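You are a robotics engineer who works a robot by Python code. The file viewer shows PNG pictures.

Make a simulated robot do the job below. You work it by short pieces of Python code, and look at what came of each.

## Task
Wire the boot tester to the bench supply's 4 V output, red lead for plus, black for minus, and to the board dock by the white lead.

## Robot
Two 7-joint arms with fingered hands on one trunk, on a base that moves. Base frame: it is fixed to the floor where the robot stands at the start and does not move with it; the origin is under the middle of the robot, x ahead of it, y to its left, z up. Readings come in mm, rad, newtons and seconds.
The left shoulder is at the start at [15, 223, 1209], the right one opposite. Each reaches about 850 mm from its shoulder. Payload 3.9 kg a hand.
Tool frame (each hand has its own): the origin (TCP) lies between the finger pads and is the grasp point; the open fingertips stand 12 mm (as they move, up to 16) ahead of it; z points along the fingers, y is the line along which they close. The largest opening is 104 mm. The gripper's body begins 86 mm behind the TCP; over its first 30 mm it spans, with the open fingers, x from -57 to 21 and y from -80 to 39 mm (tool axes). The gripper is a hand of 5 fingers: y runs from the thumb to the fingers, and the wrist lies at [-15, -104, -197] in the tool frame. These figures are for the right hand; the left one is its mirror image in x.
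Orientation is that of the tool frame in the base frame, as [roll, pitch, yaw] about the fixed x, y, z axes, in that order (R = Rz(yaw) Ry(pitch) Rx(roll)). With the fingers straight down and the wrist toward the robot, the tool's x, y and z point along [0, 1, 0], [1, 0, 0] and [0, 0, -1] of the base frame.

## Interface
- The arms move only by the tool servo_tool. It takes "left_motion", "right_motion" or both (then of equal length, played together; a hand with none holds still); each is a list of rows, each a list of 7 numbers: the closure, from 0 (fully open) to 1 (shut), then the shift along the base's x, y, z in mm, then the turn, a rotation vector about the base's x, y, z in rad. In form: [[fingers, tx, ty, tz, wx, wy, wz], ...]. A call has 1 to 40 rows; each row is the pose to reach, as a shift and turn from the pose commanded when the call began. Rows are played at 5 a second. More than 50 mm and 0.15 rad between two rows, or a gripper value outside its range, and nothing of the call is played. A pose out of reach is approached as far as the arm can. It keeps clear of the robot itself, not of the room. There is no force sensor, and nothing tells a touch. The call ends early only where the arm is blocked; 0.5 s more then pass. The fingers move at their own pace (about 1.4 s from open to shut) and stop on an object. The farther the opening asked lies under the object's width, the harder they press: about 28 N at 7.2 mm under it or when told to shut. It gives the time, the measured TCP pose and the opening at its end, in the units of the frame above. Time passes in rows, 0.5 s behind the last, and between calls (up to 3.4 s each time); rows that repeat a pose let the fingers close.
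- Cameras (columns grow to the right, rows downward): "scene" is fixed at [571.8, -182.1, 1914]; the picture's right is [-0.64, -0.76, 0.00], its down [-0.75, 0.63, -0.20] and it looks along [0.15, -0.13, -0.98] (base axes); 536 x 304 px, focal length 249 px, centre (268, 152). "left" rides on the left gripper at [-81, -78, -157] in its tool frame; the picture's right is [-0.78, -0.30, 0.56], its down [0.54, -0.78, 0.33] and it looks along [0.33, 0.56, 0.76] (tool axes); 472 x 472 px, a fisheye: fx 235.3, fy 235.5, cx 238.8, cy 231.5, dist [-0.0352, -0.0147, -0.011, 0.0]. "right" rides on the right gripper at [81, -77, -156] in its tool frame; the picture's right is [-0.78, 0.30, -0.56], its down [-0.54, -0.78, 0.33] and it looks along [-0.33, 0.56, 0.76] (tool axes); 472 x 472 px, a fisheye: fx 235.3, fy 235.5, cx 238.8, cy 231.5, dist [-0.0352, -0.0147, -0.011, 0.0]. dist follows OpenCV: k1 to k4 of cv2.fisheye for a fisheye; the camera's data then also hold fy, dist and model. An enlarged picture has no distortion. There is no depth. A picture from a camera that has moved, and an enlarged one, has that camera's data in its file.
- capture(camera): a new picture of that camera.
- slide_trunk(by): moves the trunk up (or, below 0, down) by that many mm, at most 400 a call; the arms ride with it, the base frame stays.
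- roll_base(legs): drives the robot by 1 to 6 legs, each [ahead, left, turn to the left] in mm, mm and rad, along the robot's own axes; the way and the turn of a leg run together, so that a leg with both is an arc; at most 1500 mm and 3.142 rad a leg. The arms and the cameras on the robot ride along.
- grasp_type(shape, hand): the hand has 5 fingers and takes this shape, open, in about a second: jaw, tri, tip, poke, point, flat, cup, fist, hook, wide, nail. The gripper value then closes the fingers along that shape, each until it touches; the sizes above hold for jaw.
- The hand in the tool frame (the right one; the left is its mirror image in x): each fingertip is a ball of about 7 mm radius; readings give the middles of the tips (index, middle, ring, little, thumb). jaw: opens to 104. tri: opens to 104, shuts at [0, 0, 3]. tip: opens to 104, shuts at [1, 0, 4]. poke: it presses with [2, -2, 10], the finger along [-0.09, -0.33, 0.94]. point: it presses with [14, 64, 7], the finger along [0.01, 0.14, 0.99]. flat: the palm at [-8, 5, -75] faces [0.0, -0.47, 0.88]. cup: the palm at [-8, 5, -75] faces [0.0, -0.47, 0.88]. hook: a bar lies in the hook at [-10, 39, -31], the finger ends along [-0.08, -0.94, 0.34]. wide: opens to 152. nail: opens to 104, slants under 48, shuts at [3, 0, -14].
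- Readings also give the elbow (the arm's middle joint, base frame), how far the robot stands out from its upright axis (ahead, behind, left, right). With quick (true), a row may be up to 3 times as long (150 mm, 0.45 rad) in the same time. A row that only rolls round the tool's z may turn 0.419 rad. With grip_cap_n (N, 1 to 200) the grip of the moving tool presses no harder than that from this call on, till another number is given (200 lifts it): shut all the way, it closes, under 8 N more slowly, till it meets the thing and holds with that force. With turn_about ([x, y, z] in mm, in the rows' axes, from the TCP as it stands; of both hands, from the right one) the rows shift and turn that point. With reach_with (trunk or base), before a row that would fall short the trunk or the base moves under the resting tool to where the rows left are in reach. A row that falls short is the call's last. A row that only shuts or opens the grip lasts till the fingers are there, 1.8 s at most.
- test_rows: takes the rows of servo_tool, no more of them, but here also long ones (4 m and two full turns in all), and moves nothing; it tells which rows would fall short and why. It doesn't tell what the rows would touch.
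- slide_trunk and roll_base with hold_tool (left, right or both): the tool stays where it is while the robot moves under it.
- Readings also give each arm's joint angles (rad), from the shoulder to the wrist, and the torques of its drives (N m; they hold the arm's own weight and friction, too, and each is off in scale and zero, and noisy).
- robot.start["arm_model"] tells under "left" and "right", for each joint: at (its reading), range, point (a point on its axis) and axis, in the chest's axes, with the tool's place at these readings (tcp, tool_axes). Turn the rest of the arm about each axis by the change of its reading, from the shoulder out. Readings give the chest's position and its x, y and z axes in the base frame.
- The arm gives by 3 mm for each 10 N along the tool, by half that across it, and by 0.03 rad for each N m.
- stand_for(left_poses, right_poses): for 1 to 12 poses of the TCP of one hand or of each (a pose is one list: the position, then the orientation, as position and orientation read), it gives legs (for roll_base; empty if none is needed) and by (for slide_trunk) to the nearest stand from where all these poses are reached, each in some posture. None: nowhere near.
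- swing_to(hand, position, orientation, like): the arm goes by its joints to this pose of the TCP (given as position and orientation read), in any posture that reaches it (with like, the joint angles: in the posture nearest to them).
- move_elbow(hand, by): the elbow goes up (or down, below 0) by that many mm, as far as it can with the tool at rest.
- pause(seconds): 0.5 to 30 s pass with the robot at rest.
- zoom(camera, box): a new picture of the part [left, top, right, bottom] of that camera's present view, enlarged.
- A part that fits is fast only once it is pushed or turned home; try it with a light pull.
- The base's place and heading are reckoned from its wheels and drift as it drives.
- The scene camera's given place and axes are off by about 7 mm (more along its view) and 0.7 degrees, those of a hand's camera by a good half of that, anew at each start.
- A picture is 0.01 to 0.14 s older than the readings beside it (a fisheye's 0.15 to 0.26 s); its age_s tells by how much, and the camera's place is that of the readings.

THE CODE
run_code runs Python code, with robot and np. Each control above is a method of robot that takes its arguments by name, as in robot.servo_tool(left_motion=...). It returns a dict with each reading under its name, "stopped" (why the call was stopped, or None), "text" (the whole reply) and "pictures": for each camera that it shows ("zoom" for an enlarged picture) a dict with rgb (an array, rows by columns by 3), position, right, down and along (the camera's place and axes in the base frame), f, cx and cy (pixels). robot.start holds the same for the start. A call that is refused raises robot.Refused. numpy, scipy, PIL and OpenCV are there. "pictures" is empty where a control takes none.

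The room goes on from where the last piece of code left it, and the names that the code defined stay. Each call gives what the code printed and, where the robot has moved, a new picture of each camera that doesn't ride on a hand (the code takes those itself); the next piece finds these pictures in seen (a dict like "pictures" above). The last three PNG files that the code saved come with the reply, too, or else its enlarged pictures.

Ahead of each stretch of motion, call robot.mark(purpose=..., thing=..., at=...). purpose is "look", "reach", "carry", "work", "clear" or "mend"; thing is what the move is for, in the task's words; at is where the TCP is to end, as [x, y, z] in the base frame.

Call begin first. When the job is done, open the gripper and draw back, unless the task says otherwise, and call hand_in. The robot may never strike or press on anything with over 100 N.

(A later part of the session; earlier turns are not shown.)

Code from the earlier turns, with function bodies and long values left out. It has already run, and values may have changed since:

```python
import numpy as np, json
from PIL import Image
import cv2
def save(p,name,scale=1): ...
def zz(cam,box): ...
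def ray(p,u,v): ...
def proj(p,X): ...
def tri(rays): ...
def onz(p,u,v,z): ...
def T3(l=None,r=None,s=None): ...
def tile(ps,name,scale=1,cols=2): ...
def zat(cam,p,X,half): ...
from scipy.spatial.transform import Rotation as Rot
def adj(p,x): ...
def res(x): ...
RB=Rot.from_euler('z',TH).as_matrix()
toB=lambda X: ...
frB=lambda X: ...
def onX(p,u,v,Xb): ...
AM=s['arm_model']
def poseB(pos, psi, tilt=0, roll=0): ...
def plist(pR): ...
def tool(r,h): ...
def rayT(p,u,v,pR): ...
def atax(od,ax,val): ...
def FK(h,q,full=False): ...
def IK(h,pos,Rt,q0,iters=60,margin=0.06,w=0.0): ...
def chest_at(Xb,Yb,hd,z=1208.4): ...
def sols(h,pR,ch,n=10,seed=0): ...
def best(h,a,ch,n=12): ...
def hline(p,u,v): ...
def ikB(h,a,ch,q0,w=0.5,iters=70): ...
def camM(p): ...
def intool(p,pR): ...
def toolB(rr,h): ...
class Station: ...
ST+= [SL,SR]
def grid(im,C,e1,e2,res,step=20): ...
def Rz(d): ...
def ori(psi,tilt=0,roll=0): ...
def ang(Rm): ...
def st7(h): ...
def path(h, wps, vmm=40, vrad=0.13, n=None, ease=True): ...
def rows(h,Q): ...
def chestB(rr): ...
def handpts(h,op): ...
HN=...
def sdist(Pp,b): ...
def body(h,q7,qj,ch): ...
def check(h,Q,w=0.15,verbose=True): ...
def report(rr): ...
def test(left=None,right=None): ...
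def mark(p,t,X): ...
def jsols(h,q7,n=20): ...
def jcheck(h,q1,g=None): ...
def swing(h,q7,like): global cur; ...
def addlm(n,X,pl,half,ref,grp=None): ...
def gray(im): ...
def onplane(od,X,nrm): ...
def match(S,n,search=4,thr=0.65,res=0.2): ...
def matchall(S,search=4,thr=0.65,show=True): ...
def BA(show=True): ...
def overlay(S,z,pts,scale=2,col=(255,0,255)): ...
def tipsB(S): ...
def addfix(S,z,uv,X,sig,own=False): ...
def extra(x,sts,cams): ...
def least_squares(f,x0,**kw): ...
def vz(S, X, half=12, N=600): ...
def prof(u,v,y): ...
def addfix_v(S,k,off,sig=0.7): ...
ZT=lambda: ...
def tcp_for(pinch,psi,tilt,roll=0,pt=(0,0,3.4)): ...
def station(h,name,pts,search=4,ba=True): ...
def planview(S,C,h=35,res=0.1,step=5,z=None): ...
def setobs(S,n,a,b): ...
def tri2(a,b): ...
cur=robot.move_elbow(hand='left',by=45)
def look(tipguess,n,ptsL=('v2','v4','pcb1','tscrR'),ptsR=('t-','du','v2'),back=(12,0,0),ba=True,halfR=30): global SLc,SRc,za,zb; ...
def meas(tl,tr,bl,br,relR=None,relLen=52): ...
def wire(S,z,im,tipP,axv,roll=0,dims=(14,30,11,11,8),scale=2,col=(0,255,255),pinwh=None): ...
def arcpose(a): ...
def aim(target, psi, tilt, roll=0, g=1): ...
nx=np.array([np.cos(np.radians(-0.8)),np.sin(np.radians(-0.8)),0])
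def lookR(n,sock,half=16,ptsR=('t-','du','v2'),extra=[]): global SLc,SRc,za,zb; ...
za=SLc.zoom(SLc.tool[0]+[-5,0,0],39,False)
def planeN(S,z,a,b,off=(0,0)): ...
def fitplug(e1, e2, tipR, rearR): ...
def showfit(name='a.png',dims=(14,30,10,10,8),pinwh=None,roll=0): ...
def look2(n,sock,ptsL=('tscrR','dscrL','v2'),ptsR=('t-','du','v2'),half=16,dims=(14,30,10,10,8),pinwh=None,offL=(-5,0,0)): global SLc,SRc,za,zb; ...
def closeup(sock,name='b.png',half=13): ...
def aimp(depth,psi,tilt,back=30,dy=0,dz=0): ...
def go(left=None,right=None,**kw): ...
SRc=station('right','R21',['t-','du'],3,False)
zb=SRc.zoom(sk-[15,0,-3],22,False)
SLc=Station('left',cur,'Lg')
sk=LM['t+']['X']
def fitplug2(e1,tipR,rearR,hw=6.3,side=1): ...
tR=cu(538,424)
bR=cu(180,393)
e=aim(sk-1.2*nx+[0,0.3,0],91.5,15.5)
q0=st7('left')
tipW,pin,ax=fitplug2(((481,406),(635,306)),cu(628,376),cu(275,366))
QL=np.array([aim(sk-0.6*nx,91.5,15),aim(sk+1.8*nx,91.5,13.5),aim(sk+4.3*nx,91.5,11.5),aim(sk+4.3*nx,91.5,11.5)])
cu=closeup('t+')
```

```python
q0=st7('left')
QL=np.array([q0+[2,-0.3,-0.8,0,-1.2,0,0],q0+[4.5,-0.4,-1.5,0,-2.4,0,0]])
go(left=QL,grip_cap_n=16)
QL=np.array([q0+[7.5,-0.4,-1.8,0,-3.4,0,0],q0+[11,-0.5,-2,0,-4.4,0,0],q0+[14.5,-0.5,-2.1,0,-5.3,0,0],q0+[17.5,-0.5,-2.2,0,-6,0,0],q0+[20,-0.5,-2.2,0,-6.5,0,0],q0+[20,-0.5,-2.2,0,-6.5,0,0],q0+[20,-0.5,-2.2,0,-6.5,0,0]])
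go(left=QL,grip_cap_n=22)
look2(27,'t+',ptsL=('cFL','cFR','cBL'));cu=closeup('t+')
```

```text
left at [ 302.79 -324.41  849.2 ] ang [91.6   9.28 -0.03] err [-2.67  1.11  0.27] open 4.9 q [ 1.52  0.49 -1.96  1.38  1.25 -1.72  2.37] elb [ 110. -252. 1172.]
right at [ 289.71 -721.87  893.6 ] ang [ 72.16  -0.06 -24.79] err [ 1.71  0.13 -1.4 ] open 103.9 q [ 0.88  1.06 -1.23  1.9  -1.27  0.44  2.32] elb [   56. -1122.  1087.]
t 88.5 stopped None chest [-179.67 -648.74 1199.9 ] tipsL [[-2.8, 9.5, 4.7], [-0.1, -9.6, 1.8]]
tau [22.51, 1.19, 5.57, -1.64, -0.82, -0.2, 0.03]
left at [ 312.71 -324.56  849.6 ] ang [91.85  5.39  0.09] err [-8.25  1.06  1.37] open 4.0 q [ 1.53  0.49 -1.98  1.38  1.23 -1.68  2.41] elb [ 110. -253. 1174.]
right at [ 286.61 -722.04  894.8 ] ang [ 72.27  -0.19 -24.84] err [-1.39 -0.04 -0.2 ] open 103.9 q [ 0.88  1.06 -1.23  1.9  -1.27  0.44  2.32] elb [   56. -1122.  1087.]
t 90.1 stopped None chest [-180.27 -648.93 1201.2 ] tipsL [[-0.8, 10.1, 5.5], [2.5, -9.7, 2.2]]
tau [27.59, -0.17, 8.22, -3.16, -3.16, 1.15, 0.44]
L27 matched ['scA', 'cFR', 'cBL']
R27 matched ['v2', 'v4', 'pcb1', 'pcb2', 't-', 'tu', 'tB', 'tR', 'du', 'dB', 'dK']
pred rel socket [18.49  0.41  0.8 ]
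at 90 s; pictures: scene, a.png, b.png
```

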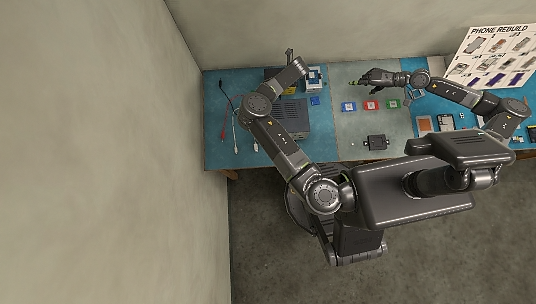

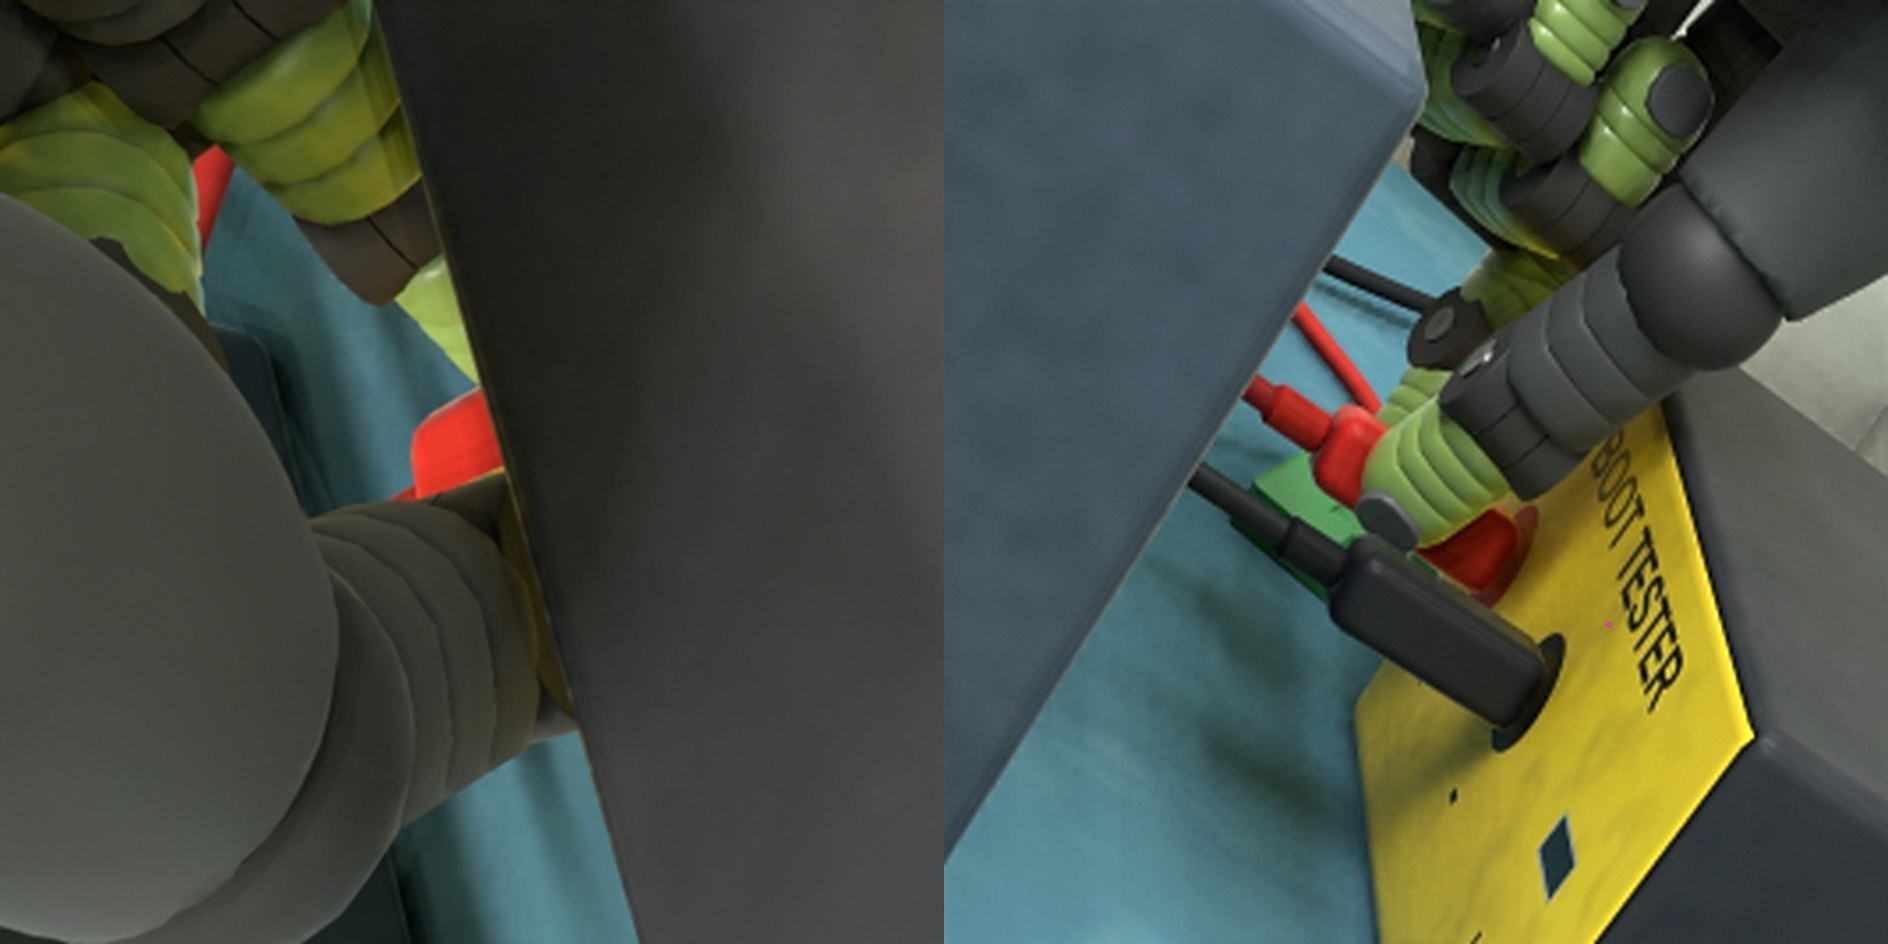

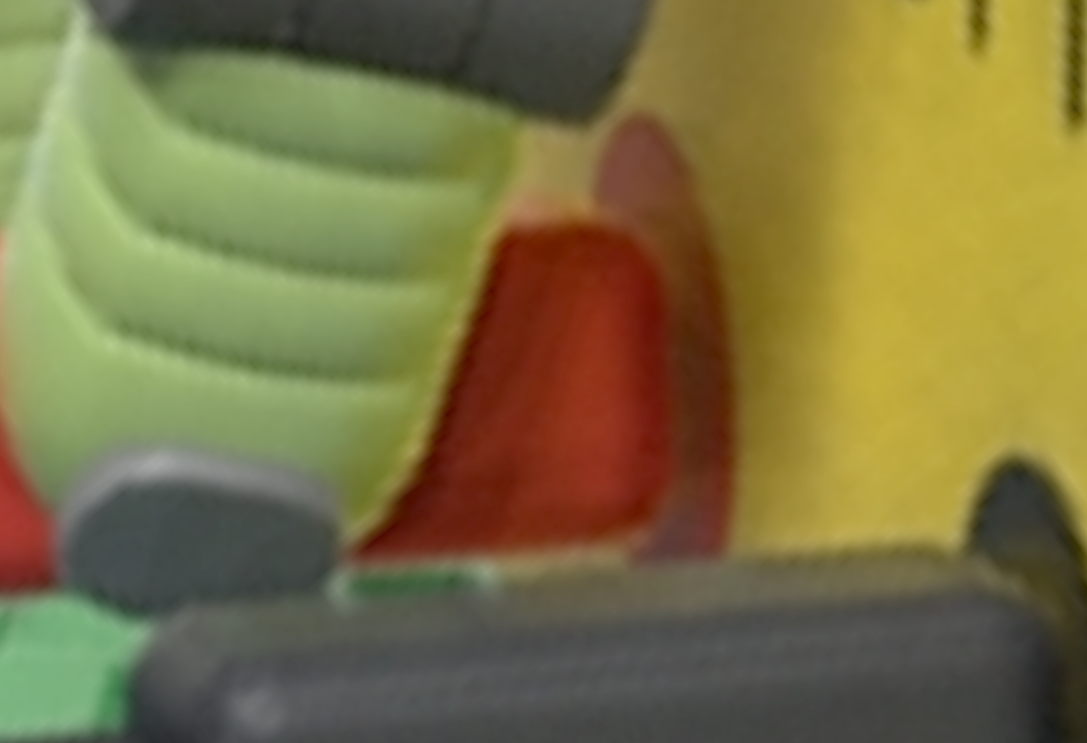

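```python
q0=st7('left')
go(left=np.array([q0+[2.5,0,0,0,-0.7,0,0],q0+[2.8,0,0,0,-0.8,0,0]]))
SRc=station('right','R28',['t-','du'],3,False);BA(False);zb=SRc.zoom(sk-[15,0,-3],16,False);closeup('t+','b.png')
q0=st7('left');b=q0+[-9.8,0,0,0,0,0,0];pl=b+[-1.6,0,0,0,0,0,0];o=pl.copy();o[6]=0.8
go(left=np.array([q0+[-5,0,0,0,0,0,0],b,pl,pl]))
mark('clear','red lead',(310,-290,930))
QL=np.vstack([o,path('left',[(308,-324,865,91,5,0,0.8),(310,-318,905,90,4,0,0.78),(325,-270,935,88,-2,0,0.74)],vmm=22)]);QL[:,6]=np.minimum(QL[:,6],0.8);QL=np.vstack([QL,QL[-1]])
check('left',QL);go(left=QL)
SRc=station('right','R29',['t-','du'],3,False);BA(False);zb=SRc.zoom(sk-[15,10,-3],22,False)
SLc=station('left','L29',['cFL','cBL','scA','scD','tscrL'],3,False)
tile([cv2.resize(SLc.base['rgb'],None,fx=2,fy=2),wire(SRc,zb,overlay(SRc,zb,[]),sk+13*nx,nx,dims=(13,29.5,10,10,8))],'a.png',1)
z=zz('scene',[195,70,325,170]);save(z,'c.png',3)
```

```text
left at [ 314.1  -325.27  848.1 ] ang [91.79  4.7   0.09] err [-9.66  0.35 -0.13] open 3.9 q [ 1.53  0.49 -1.98  1.39  1.22 -1.67  2.42] elb [ 109. -249. 1176.]
right at [ 285.75 -722.06  893.5 ] ang [ 72.15  -0.19 -24.9 ] err [-2.25 -0.06 -1.5 ] open 103.9 q [ 0.88  1.06 -1.23  1.9  -1.27  0.44  2.32] elb [   56. -1122.  1087.]
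t 90.9 stopped None chest [-181.64 -650.44 1201.5 ] tipsL [[-0.8, 10.1, 5.5], [2.5, -9.7, 2.2]]
tau [27.92, 0.78, 8.06, -3.85, -4.08, 1.45, 0.57]
R28 matched ['pcb1', 'pcb2', 't-', 'tu', 'tR', 'du', 'dB', 'dK', 'cBL']
left at [ 311.78 -324.99  848.3 ] ang [91.62  4.13  0.09] err [-0.58  0.63  0.07] open 4.0 q [ 1.54  0.51 -1.98  1.43  1.21 -1.67  2.44] elb [ 108. -244. 1176.]
right at [ 289.14 -722.79  893.4 ] ang [ 72.07   0.   -24.9 ] err [ 1.14 -0.79 -1.6 ] open 103.9 q [ 0.88  1.06 -1.23  1.9  -1.27  0.44  2.32] elb [   56. -1122.  1087.]
t 91.9 stopped None chest [-177.95 -648.71 1200.6 ] tipsL [[-0.8, 10.1, 5.5], [1.1, -10.7, 2.0]]
tau [22.52, 1.07, 5.69, -2.13, -0.96, -0.48, 0.0]
left 11 rows ikerr 0.0 q [ 1.62  0.72 -1.83  1.58  1.08 -1.74  2.3 ] elbow [  68. -191. 1202.] {'table': (38, 'itip', 0), 'supply': (5, 'lPIP', 3), 'tester': (4, 'tIP', 0), 'back': (51, 'cam', 0), 'green': (46, 'itip', 0)}
left at [ 325.11 -267.36  934.7 ] ang [88.   -1.78  0.15] err [ 0.11  2.64 -0.3 ] open 26.0 q [ 1.71  0.7  -1.95  1.57  1.16 -1.68  2.32] elb [  68. -194. 1220.]
right at [ 289.14 -722.29  893.3 ] ang [ 72.07   0.   -24.9 ] err [ 1.14 -0.29 -1.7 ] open 103.9 q [ 0.88  1.06 -1.23  1.9  -1.27  0.44  2.32] elb [   56. -1122.  1087.]
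t 95.2 stopped None chest [-177.88 -648.29 1201.  ] tipsL [[0.7, 20.5, 4.2], [-0.5, -21.0, 3.0]]
tau [20.05, 0.59, 5.96, -2.19, -0.6, -0.66, -0.01]
R29 matched ['pcb1', 'pcb2', 't-', 'tu', 'tB', 'tR', 'du', 'dB', 'dK', 'cFL', 'cBL']
L29 matched ['scA', 'scC', 'scE']
at 95 s; pictures: scene, b.png, a.png, c.png
```

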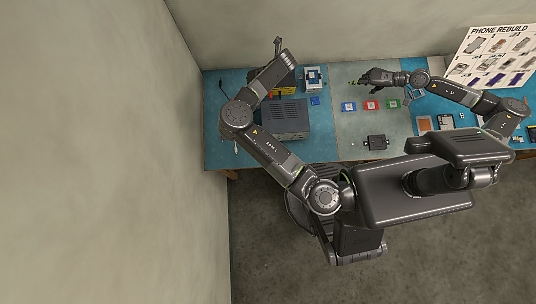

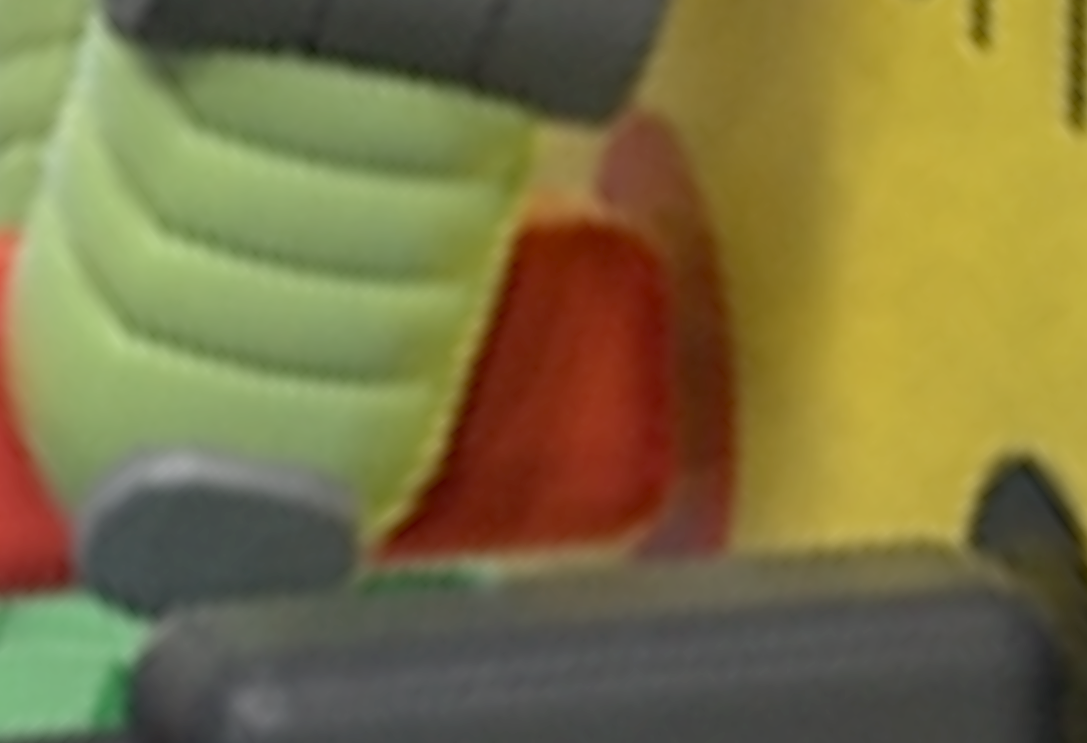

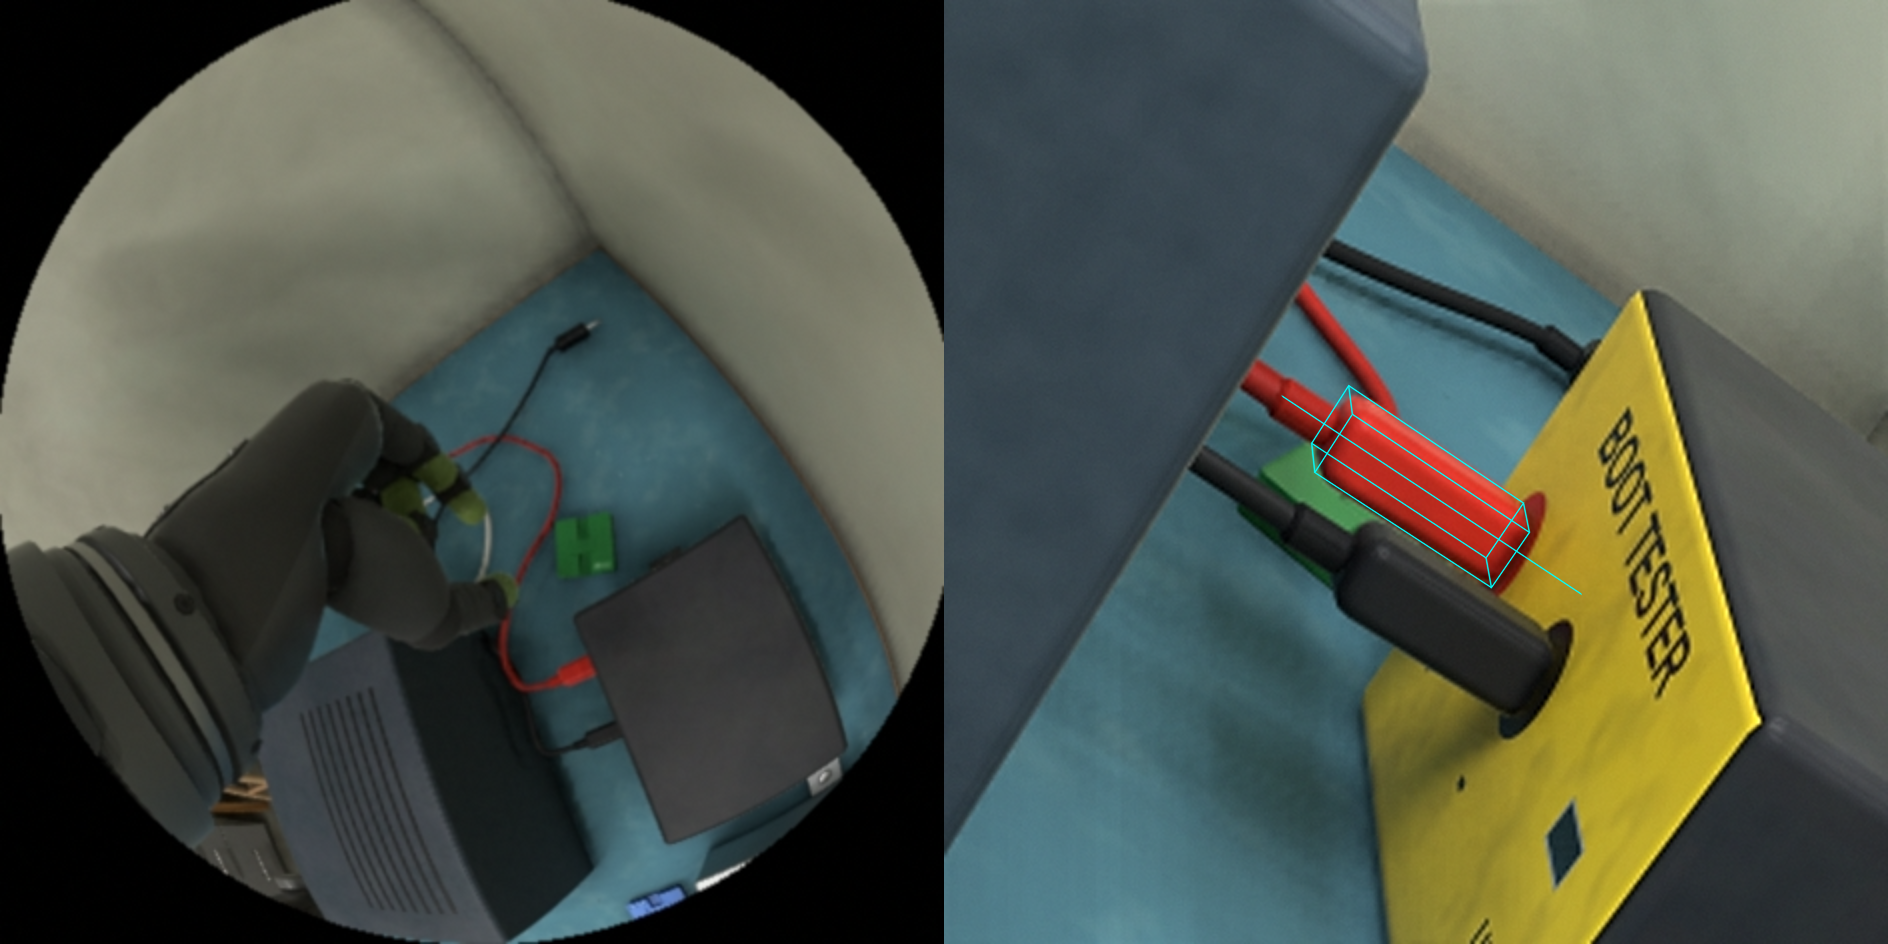

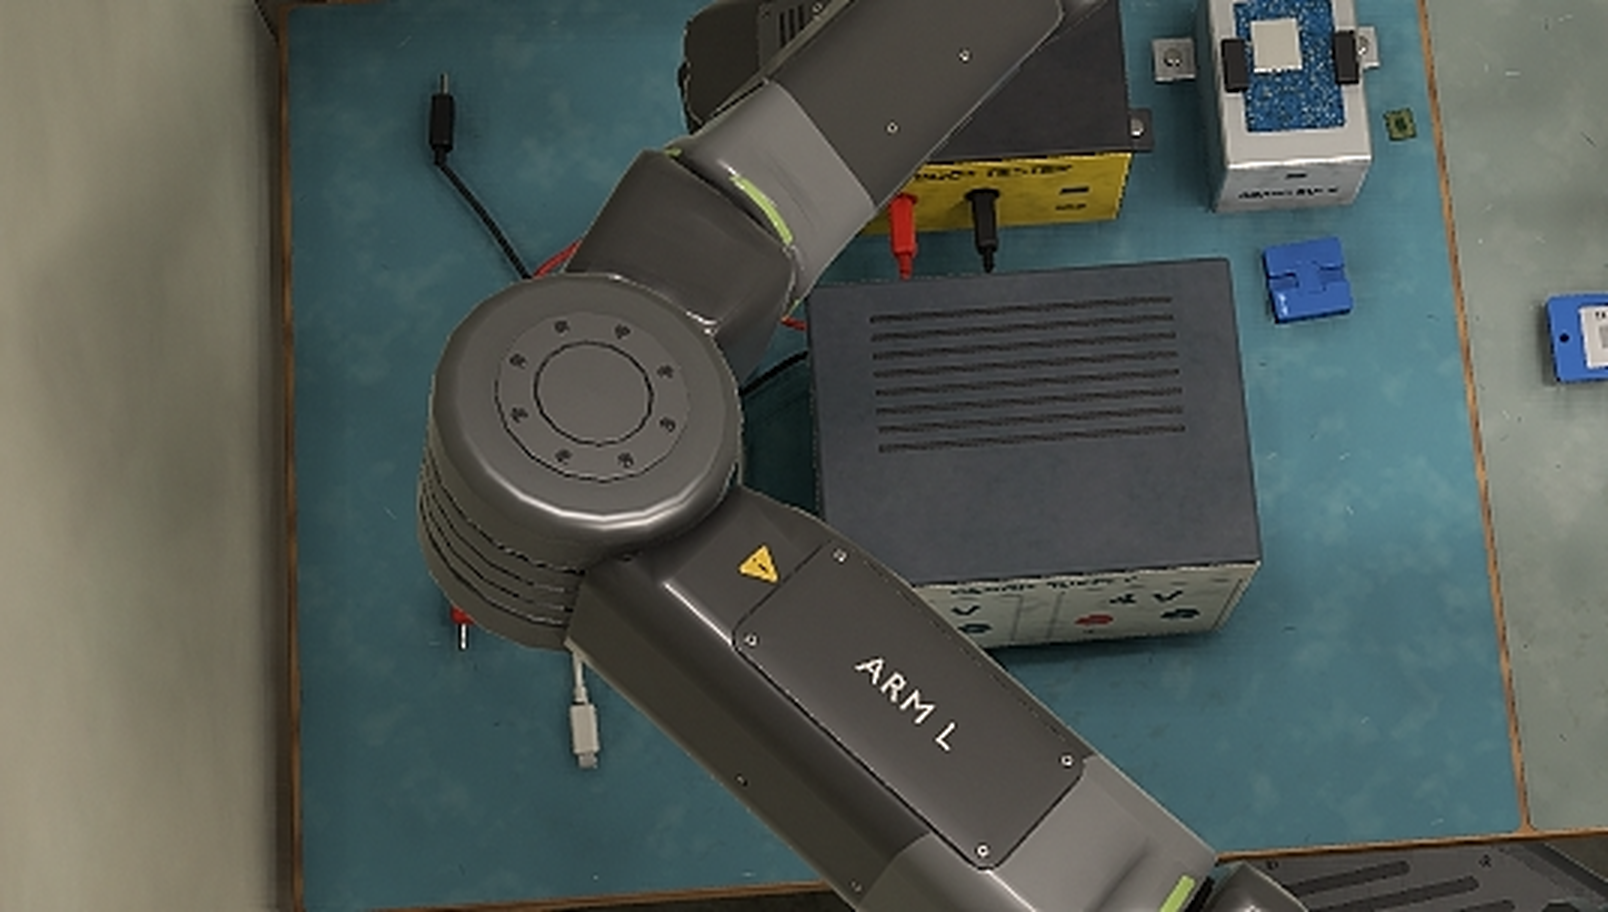

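```python
ch=chestB(cur)
def ikc(q7,q0,w=0.5,iters=80,h='left'):
    q,e=IK(h,(np.array(q7[:3])-ch[0])@ch[1],ch[1].T@ori(*q7[3:6]),q0,iters=iters,w=w,margin=0.03)
    pts=ch[0]+FK(h,q,True)[2]@ch[1].T
    return q,round(e,1),pts[3].round()
for roll in (-30,0,20,40):
    for tilt in (-15,0):
        print(roll,tilt,*ikc((66,-445,846,90,tilt,roll),[1.5,0.1,-2.1,2.0,1.3,-1.7,2.9]),'|',*ikc((66,-445,846,90,tilt,roll),[1.58,0.09,-2.23,2.08,-1.75,1.65,0.54]))
print('blkL',*ikc((402,-88,812,87,-12,0),[1.31,0.61,-1.84,0.8,-2.16,1.19,-1.02]))
print('redL',*ikc((165,-84,812,95,38,0),[1.25,0.78,-1.83,0.96,-1.75,1.89,-1.2]))
print('sU',*ikc((66,-402,846,-90,38,0),[0.8,1.3,-1.6,2.3,-1.0,0.4,1.8]))
```

```text
-30 -15 [ 1.67 -0.36 -2.54  2.1   1.7  -1.72  2.97] 211.9 [ 150. -509. 1207.] | [ 1.51 -0.23 -2.47  2.05 -1.55  1.92  0.73] 0.0 [ 156. -468. 1160.]
-30 0 [ 1.85 -0.37 -2.54  2.    1.95 -1.43  2.97] 137.1 [ 143. -514. 1260.] | [ 1.56 -0.15 -2.41  1.96 -1.43  1.87  0.46] 0.0 [ 160. -444. 1174.]
0 -15 [-0.42 -0.24 -0.53  2.39 -1.15 -1.78  1.48] 0.0 [-275. -523.  908.] | [ 1.62  0.16 -2.37  2.39 -1.95  1.69  0.74] 0.0 [ 153. -344. 1195.]
0 0 [ 1.16  0.51 -1.79  2.32  1.09 -1.98  2.97] 132.3 [  81. -248. 1071.] | [ 1.63  0.28 -2.25  2.29 -1.78  1.66  0.37] 0.0 [ 141. -306. 1199.]
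20 -15 [-0.36 -0.23 -0.29  2.48 -0.67 -1.91  1.41] 27.7 [-256. -511.  898.] | [ 1.39  0.7  -2.12  2.48 -2.35  1.7   0.4 ] 30.0 [  63. -194. 1138.]
20 0 [ 0.88  0.8  -1.41  2.42  0.92 -1.98  2.97] 4.0 [  -9. -180. 1043.] | [ 1.43  0.74 -2.    2.42 -2.05  1.62  0.08] 0.0 [  56. -185. 1151.]
40 -15 [-0.15  0.68 -0.37  2.48  0.48 -1.84  2.42] 42.6 [-217. -226.  941.] | [ 0.79  1.15 -1.47  2.48 -2.48  1.41 -0.09] 48.1 [ -96. -119. 1093.]
40 0 [ 0.47  1.02 -0.94  2.43  0.97 -1.65  2.64] 0.0 [-108. -142. 1038.] | [ 1.01  1.11 -1.54  2.43 -2.1   1.4  -0.34] 0.0 [ -64. -122. 1111.]
blkL [ 1.34  0.68 -1.82  0.84 -2.2   1.06 -1.16] 0.0 [  66. -200. 1128.]
redL [ 1.37  0.84 -1.98  1.11 -1.95  1.74 -1.46] 0.0 [  29. -164. 1141.]
sU [-0.66  0.59  0.24  2.43 -1.91  1.06  1.41] 0.0 [-342. -254.  979.]
at 95 s; pictures: none, as the robot has not moved
```

```python
import inspect
z=robot.zoom(camera='scene',box=[195,70,325,170])['pictures']['zoom']
Image.fromarray(z['rgb']).resize((z['rgb'].shape[1]*2,z['rgb'].shape[0]*2),Image.LANCZOS).save('a.png')
l=robot.capture(camera='left')['pictures']['left'];r=robot.capture(camera='right')['pictures']['right']
tile([l['rgb'],r['rgb']],'b.png',2)
report(cur)
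```

```text
left at [ 325.11 -267.36  934.7 ] ang [88.   -1.78  0.15] err [ 0.11  2.64 -0.3 ] open 26.0 q [ 1.71  0.7  -1.95  1.57  1.16 -1.68  2.32] elb [  68. -194. 1220.]
right at [ 289.14 -722.29  893.3 ] ang [ 72.07   0.   -24.9 ] err [ 1.14 -0.29 -1.7 ] open 103.9 q [ 0.88  1.06 -1.23  1.9  -1.27  0.44  2.32] elb [   56. -1122.  1087.]
t 95.2 stopped None chest [-177.88 -648.29 1201.  ] tipsL [[0.7, 20.5, 4.2], [-0.5, -21.0, 3.0]]
at 95 s; pictures: a.png, b.png
```

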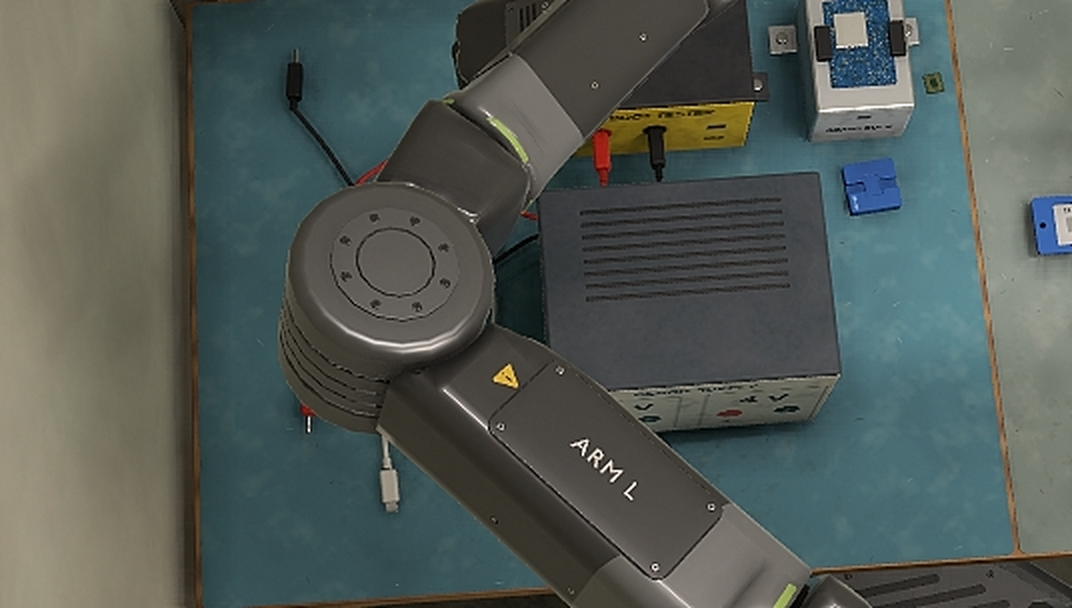

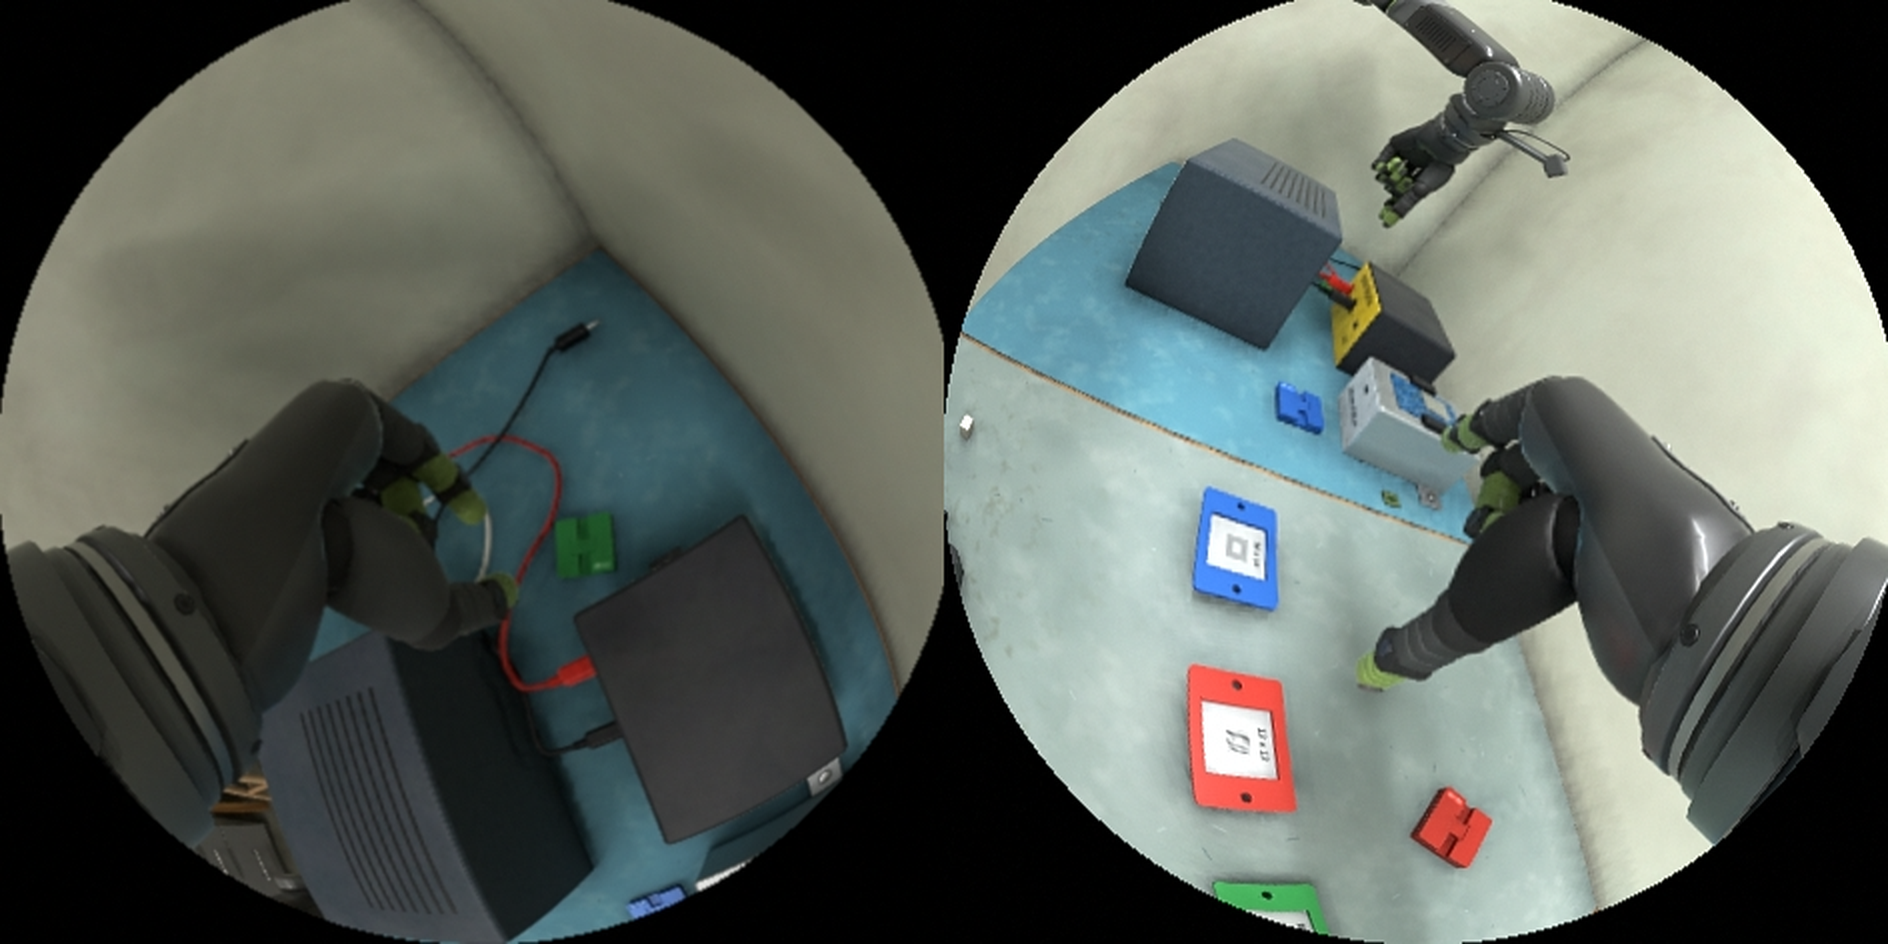

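```python
am=robot.start['arm_model']['left']
print([j['range'] for j in am['joints']] if 'joints' in am else am)
print(HN)
ch=chestB(cur);print(ch)
print(ch[0]+FK('left',np.array(cur['left_joint angles']),True)[2]@ch[1].T)
print(cur['text'])
```

```text
{'at': [1.00723, 0.25115, -0.68888, 1.89298, 0.44419, -1.97711, 0.80634], 'range': [[-1.15192, 2.96706], [-0.40143, 2.56563], [-2.56563, 2.56563], [0.03491, 2.51327], [-2.86234, 2.86234], [-2.00713, 2.00713], [-3.00197, 3.00197]], 'point': [[39.1, 154.9, 0.4], [39.1, 224.5, 0.3], [119.6, 248.8, -50.5], [318.4, 293.4, -157.6], [362.3, 230.1, -95.7], [415.4, 94.0, 49.0], [449.3, 94.0, 5.6]], 'axis': [[0.0, -1.0, 0.0012], [0.5335, 0.001, 0.8458], [-0.8193, -0.2479, 0.517], [-0.1769, -0.7485, -0.6391], [-0.258, 0.6619, -0.7038], [-0.5679, -0.6932, -0.4438], [-0.6161, 0.0004, 0.7877]], 'slides': [False, False, False, False, False, False, False], 'tcp': [523.4, 78.9, -146.3], 'tool_axes': [[-0.001, 1.0, -0.0012], [0.9998, 0.001, 0.0179], [0.0179, -0.0012, -0.9998]]}
['itip', 'ttip', 'iPIP', 'iDIP', 'iMCP', 'tIP', 'tMCP', 'tbase', 'mPIP', 'mDIP', 'rPIP', 'rDIP', 'lPIP', 'lMCP', 'palm', 'palm2', 'palm3', 'flange', 'wrist', 'cam', 'stick']
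(array([-177.88, -648.29, 1201.  ]), array([[ 0.99, -0.12,  0.02],
       [ 0.12,  0.99,  0.  ],
       [-0.02,  0.  ,  1.  ]]))
[[-157.67 -489.83 1200.49]
 [-166.02 -420.73 1200.4 ]
 [ -99.6  -348.83 1208.67]
 [  69.74 -193.51 1222.09]
 [ 152.57 -239.98 1194.77]
 [ 299.85 -369.63 1133.3 ]
 [ 302.36 -336.67 1089.25]]
t: 95.2
left_position: [979.3, -469.0, 934.7]
left_orientation: [-3.139, 0.031, 2.472]
left_opening: 26.0
left_shape: tip
left_fingertips: [[0.7, 20.5, 4.2], [9.0, -4.5, -47.0], [25.6, -6.7, -56.3], [35.3, -8.4, -62.4], [-0.5, -21.0, 3.0]]
left_joint angles: [1.705, 0.702, -1.948, 1.574, 1.155, -1.676, 2.321]
left_joint torques: [20.05, 0.59, 5.96, -2.19, -0.6, -0.66, -0.01]
left_elbow: [815.8, -256.9, 1219.9]
right_position: [680.6, -814.0, 893.3]
right_orientation: [2.707, 0.0, 2.194]
right_opening: 103.9
right_shape: tip
right_fingertips: [[0.3, 57.4, 2.2], [-8.8, -3.9, -47.5], [-25.8, -6.6, -55.0], [-35.9, -9.4, -61.0], [0.1, -59.9, 1.6]]
right_joint angles: [0.878, 1.058, -1.23, 1.895, -1.271, 0.442, 2.318]
right_joint torques: [11.86, 4.99, 6.95, 2.66, 0.3, -0.64, -0.04]
right_elbow: [255.6, -997.9, 1087.1]
left joints allow a turn about the tool's z of: [1.745, -1.222]
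trunk travel left (down, up): [-315.0, 77.0]
robot x, y, heading: [369.8, -485.8, -0.511]
stands out: [551.0, 358.0, 498.0, 573.0]
chest position: [348.4, -477.5, 1201.0]
chest axes: [[0.8704, -0.4918, -0.0237], [0.4919, 0.8706, 0.0001], [0.0206, -0.0118, 0.9997]]
at 95 s; pictures: none, as the robot has not moved
```

```python
ch0=chestB(cur)
lo,hi=np.array(AM['left']['range']).T
def chs(dx,dy,dz=0,dth=0):
    Rr=Rot.from_euler('z',dth,degrees=True).as_matrix()
    return (ch0[0]+[dx,dy,dz],Rr@ch0[1])
def ikch(q7,q0,c,w=0.5,iters=70,h='left'):
    q,e=IK(h,(np.array(q7[:3])-c[0])@c[1],c[1].T@ori(*q7[3:6]),q0,iters=iters,w=w,margin=0.03)
    return q,round(e,1),(c[0]+FK(h,q,True)[2]@c[1].T)[3].round()
b1=np.array([0.47,1.02,-0.94,2.2,0.97,-1.65,2.64]);b2=np.array([1.62,0.16,-2.37,2.3,-1.95,1.69,0.74]);u2=np.array([1.4,0.3,-2.2,2.0,-1.9,1.5,2.5])
np.set_printoptions(precision=2,suppress=True,linewidth=200)
for d in [(0,0,0),(0,0,70),(-120,0,0),(-120,0,70),(-200,0,0),(-200,-100,0),(-250,-150,0)]:
    c=chs(*d);print(d)
    for tilt,roll in((-20,0),(-20,20),(-20,40)):
        print('  b1',tilt,roll,*ikch([55,-445,846,90,tilt,roll],b1,c))
    for tilt,roll in((-20,0),(-20,20)):
        print('  b2',tilt,roll,*ikch([55,-445,846,90,tilt,roll],b2,c))
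    for s in sols('left',(frB([55,-402,846]),RB@ori(-90,38,0)),(frB(c[0]),RB@c[1]),n=10): print('  U',s[0],s[1].round(),round(s[2],2))
```

```text
(0, 0, 0)
  b1 -20 0 [-0.51 -0.17 -0.58  2.43 -1.15 -1.71  1.61] 0.0 [-305. -506.  916.]
  b1 -20 20 [-0.47 -0.15 -0.34  2.48 -0.64 -1.81  1.56] 57.2 [-295. -492.  907.]
  b1 -20 40 [-0.38  0.4  -0.2   2.48  0.24 -1.84  2.15] 77.6 [-281. -309.  914.]
  b2 -20 0 [ 1.6   0.07 -2.42  2.43 -2.    1.72  0.92] 0.0 [ 158. -371. 1187.]
  b2 -20 20 [ 1.39  0.65 -2.23  2.48 -2.47  1.74  0.57] 58.7 [  73. -206. 1135.]
  U [ 0.36  1.58 -1.33  2.45 -0.01 -0.16 -0.12] [-195.  -94. 1186.] 0.06
  U [-0.68  0.48  0.3   2.45  1.23 -1.15 -1.8 ] [-354. -285.  969.] 0.06
  U [-0.67  0.47  0.3   2.45 -1.91  1.17  1.33] [-354. -290.  966.] 0.06
(0, 0, 70)
  b1 -20 0 [-0.53 -0.08 -0.52  2.25 -1.04 -1.59  1.84] 0.0 [-317. -475.  984.]
  b1 -20 20 [-0.53  0.   -0.33  2.4  -0.52 -1.61  1.79] 0.0 [-319. -446.  981.]
  b1 -20 40 [-0.51  0.23 -0.14  2.42  0.11 -1.58  1.94] 0.0 [-319. -367.  985.]
  b2 -20 0 [ 1.36  0.14 -2.47  2.25 -2.21  1.78  0.83] 0.0 [ 141. -349. 1180.]
  b2 -20 20 [ 1.14  0.68 -2.19  2.4  -2.69  1.7   0.46] 0.0 [  42. -201. 1143.]
  U [ 0.86  1.4  -1.99  2.25  2.2   0.21 -2.39] [-155.  -97. 1215.] 0.26
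  U [-0.69  0.51  0.15  2.25  1.22 -0.96 -1.97] [-355. -279. 1043.] 0.26
  U [-0.69  0.49  0.16  2.25 -1.92  0.99  1.16] [-356. -286. 1039.] 0.26
  U [ 0.25  1.41 -1.33  2.25 -0.52 -0.13  0.28] [-184. -100. 1201.] 0.26
(-120, 0, 0)
  b1 -20 0 [-0.09 -0.25 -0.43  2.14 -1.02 -1.79  1.53] 0.0 [-292. -511.  885.]
  b1 -20 20 [-0.04 -0.21 -0.23  2.26 -0.59 -1.91  1.52] 0.0 [-277. -493.  880.]
  b1 -20 40 [ 0.16  0.56 -0.45  2.28  0.49 -1.82  2.4 ] 0.0 [-249. -248.  924.]
  b2 -20 0 [ 1.64  0.28 -2.28  2.14 -2.05  1.69  0.42] 0.0 [  22. -308. 1203.]
  b2 -20 20 [ 1.44  0.69 -2.    2.26 -2.29  1.58  0.19] 0.0 [ -51. -197. 1152.]
  U [ 1.05  1.32 -1.7   2.19  1.06 -0.25 -0.94] [-240. -100. 1146.] 0.32
  U [-0.17  0.75 -0.09  2.19  1.2  -1.03 -1.52] [-338. -204.  959.] 0.32
  U [-0.08  1.02 -0.33  2.19 -1.9   0.75  1.75] [-318. -147. 1022.] 0.32
(-120, 0, 70)
  b1 -20 0 [-0.14 -0.16 -0.42  1.98 -0.93 -1.67  1.74] 0.0 [-312. -484.  950.]
  b1 -20 20 [-0.12 -0.07 -0.27  2.11 -0.46 -1.72  1.73] 0.0 [-309. -454.  945.]
  b1 -20 40 [-0.07  0.27 -0.25  2.13  0.2  -1.69  2.03] 0.0 [-305. -341.  953.]
  b2 -20 0 [ 1.42  0.28 -2.28  1.98 -2.23  1.69  0.38] 0.0 [  14. -307. 1203.]
  b2 -20 20 [ 1.24  0.66 -2.    2.11 -2.47  1.52  0.17] 0.0 [ -60. -205. 1170.]
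  U [ 0.87  1.21 -1.68  2.02  0.87 -0.13 -0.85] [-224. -112. 1180.] 0.49
  U [-0.21  0.65 -0.15  2.02  1.19 -0.94 -1.73] [-350. -231. 1010.] 0.49
  U [-0.08  0.94 -0.45  2.02 -1.89  0.63  1.57] [-321. -164. 1068.] 0.49
(-200, 0, 0)
  b1 -20 0 [ 0.17 -0.24 -0.36  1.89 -0.92 -1.81  1.58] 0.0 [-293. -499.  890.]
  b1 -20 20 [ 0.21 -0.15 -0.23  2.   -0.48 -1.92  1.63] 0.0 [-280. -464.  887.]
  b1 -20 40 [ 0.42  0.54 -0.58  2.01  0.58 -1.75  2.4 ] 0.0 [-259. -247.  944.]
  b2 -20 0 [ 1.61  0.31 -2.18  1.89 -2.08  1.65  0.14] 0.0 [ -61. -300. 1195.]
  b2 -20 20 [ 1.47  0.63 -1.93  2.   -2.21  1.48 -0.01] 0.0 [-116. -213. 1158.]
  U [ 1.7   1.02 -2.38  1.96  0.2  -0.    0.2 ] [-216. -129. 1205.] 0.19
  U [ 0.15  0.69 -0.26  1.96  1.21 -1.07 -1.53] [-339. -213.  948.] 0.55
  U [ 0.45  1.03 -0.79  1.96 -1.78  0.66  1.77] [-311. -139. 1041.] 0.55
  U [ 0.65  1.1  -1.06  1.96  1.4  -0.54 -1.33] [-296. -126. 1074.] 0.55
(-200, -100, 0)
  b1 -20 0 [ 0.17 -0.13 -0.13  1.97 -0.77 -1.72  1.42] 0.0 [-293. -557.  883.]
  b1 -20 20 [ 0.5   0.72 -0.69  2.01  0.44 -1.82  2.34] 0.0 [-260. -301.  981.]
  b1 -20 40 [ 0.43  0.85 -0.55  1.95  0.83 -1.52  2.32] 0.0 [-291. -270. 1002.]
  b2 -20 0 [ 1.54  0.66 -2.11  1.97 -2.31  1.65 -0.08] 0.0 [-121. -304. 1176.]
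  b2 -20 20 [ 1.33  0.93 -1.76  2.01 -2.3   1.43 -0.3 ] 0.0 [-195. -247. 1143.]
  U [ 0.94  1.29 -1.4   1.78 -1.    0.48  1.12] [-314. -203. 1135.] 0.73
  U [ 1.73 -0.12  2.39  1.78  1.99  1.58 -0.57] [ -39. -506. 1230.] 0.18
  U [ 0.11  0.8  -0.08  1.78  1.47 -1.13 -1.81] [-355. -285.  972.] 0.73
  U [ 0.4   1.18 -0.7   1.78 -1.3   0.68  1.28] [-339. -217. 1079.] 0.73
  U [ 0.13  0.89 -0.18  1.78 -1.59  1.02  1.34] [-356. -265.  995.] 0.73
  U [ 0.35  1.16 -0.64  1.78  1.81 -0.71 -1.84] [-341. -220. 1071.] 0.73
(-250, -150, 0)
  b1 -20 0 [ 0.33 -0.02 -0.06  1.78 -0.63 -1.68  1.43] 0.0 [-299. -564.  894.]
  b1 -20 20 [ 0.65  0.78 -0.75  1.79  0.55 -1.66  2.25] 0.0 [-288. -334. 1012.]
  b1 -20 40 [ 0.65  0.91 -0.73  1.7   0.97 -1.38  2.2 ] 0.0 [-311. -305. 1039.]
  b2 -20 0 [ 1.49  0.73 -2.01  1.78 -2.36  1.55 -0.31] 0.0 [-189. -336. 1167.]
  b2 -20 20 [ 1.33  0.94 -1.7   1.79 -2.24  1.32 -0.51] 0.0 [-247. -295. 1143.]
  U [ 1.    1.19 -1.37  1.49 -0.84  0.67  0.94] [-334. -262. 1124.] 1.03
  U [ 1.64 -0.04  2.28  1.49  2.    1.6  -0.36] [ -90. -529. 1202.] 0.29
  U [ 0.33  0.77 -0.14  1.49  1.53 -1.22 -1.96] [-354. -336.  980.] 0.79
  U [ 0.37  0.89 -0.31  1.49 -1.48  1.09  1.17] [-357. -312. 1007.] 0.92
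at 95 s; pictures: none, as the robot has not moved
```

```python
print([S.name for S in ST][-8:])
S=station('left','Lb0',['scA','scC','scD','scE','v2','cFL','cBL'],3,True)
C=np.array([409,-88,805.]);z=S.zoom(C,50,False)
Image.fromarray(planview(S,C,45,0.1,5,z)).save('a.png')
```

```text
['R25', 'L26', 'R26', 'L27', 'R27', 'R28', 'R29', 'L29']
Lb0 matched ['scA', 'scC', 'scD', 'scE']
cost 229.7
left [ 0.02  1.16 -8.4   4.53 -0.53 -1.33]
right [ -0.79   1.41 -12.22  -4.36  -3.89   2.4 ]
scene [-4.51 -0.5  -2.72  3.68  1.75 18.88]
L29 [ 0.31  1.19 -0.21 -1.72  0.58  0.73] {} 3
Lb0 [ 0.23  1.23 -0.41 -1.47  0.52  0.66] {} 4
{'t+': [329.2, -325.8, 841.7], 't-': [328.5, -367.8, 841.8], 'tu': [327.5, -414.5, 841.8], 'du': [325.6, -527.6, 841.9], '4+': [104.0, -402.2, 833.6], '4-': [103.6, -444.7, 833.6], 'v1': [232.4, -302.8, 925.0], 'v2': [231.0, -442.8, 925.1], 'scA': [406.3, -216.7, 800.4], 'chip': [368.9, -596.3, 800.3], 'tscrL': [379.7, -289.6, 806.2]}
at 95 s; pictures: a.png
```

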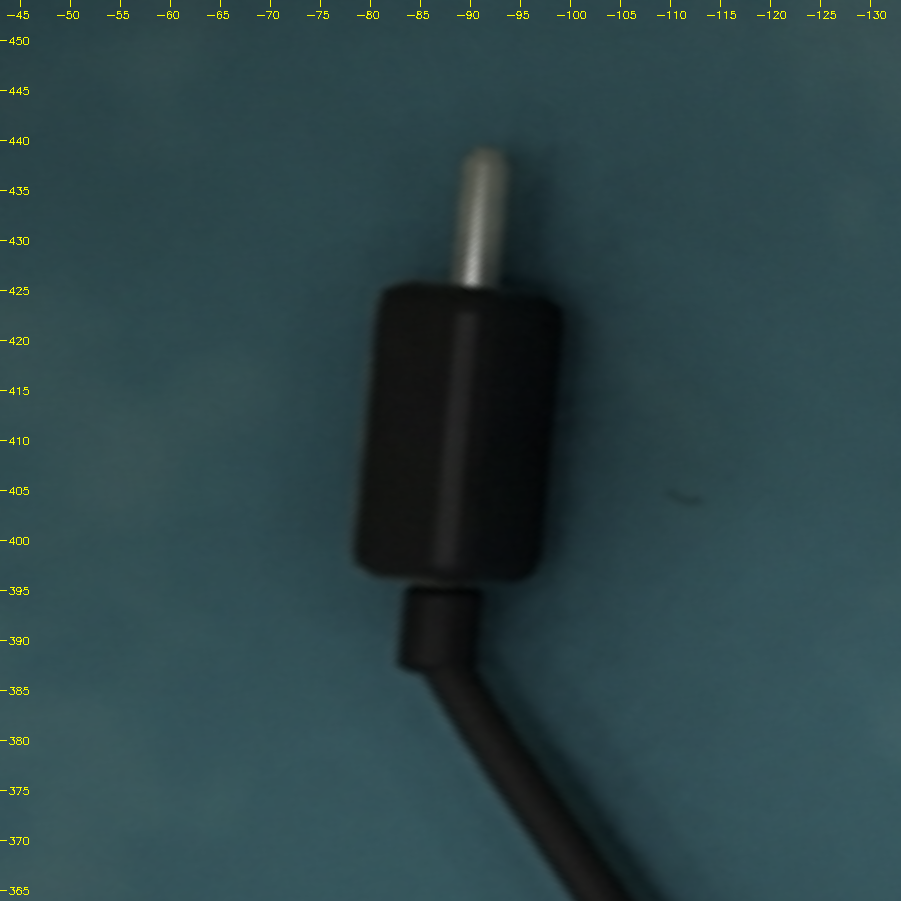

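```python
print(pin,ax)
P=np.array([405.4,-88.4,809.3])
T=tcp_for(P,84.7,-18,0,(0,-1,4));print(T)
Q=path('left',[[375,-150,895,86,-13,0,0.75],list(T+[0,-2,24])+[84.7,-18,0,0.75]])
check('left',Q);test(Q)
Q2=np.vstack([Q,np.r_[T,84.7,-18,0,0.75]]);test(Q2)
```

```text
[-34.88  -2.2    3.55] [-0.99 -0.06 -0.16]
[404.26 -87.29 813.1 ]
left 8 rows ikerr 0.0 q [ 1.17  0.8  -1.4   1.03  0.65 -1.13  1.96] elbow [  29. -175. 1103.] {'table': (27, 'itip', 7), 'tester': (51, 'ttip', 0), 'back': (38, 'cam', 7), 'lwall': (47, 'mPIP', 7)}
every row is in reach
left fingertips at the last pose, as now bent (base frame): [[1162.0, -357.0, 834.0], [1128.0, -359.0, 880.0], [1113.0, -349.0, 884.0], [1103.0, -342.0, 886.0], [1135.0, -387.0, 835.0]]
every row is in reach
left fingertips at the last pose, as now bent (base frame): [[1163.0, -355.0, 810.0], [1129.0, -357.0, 856.0], [1114.0, -347.0, 860.0], [1104.0, -340.0, 862.0], [1136.0, -386.0, 811.0]]
at 95 s; pictures: scene
```

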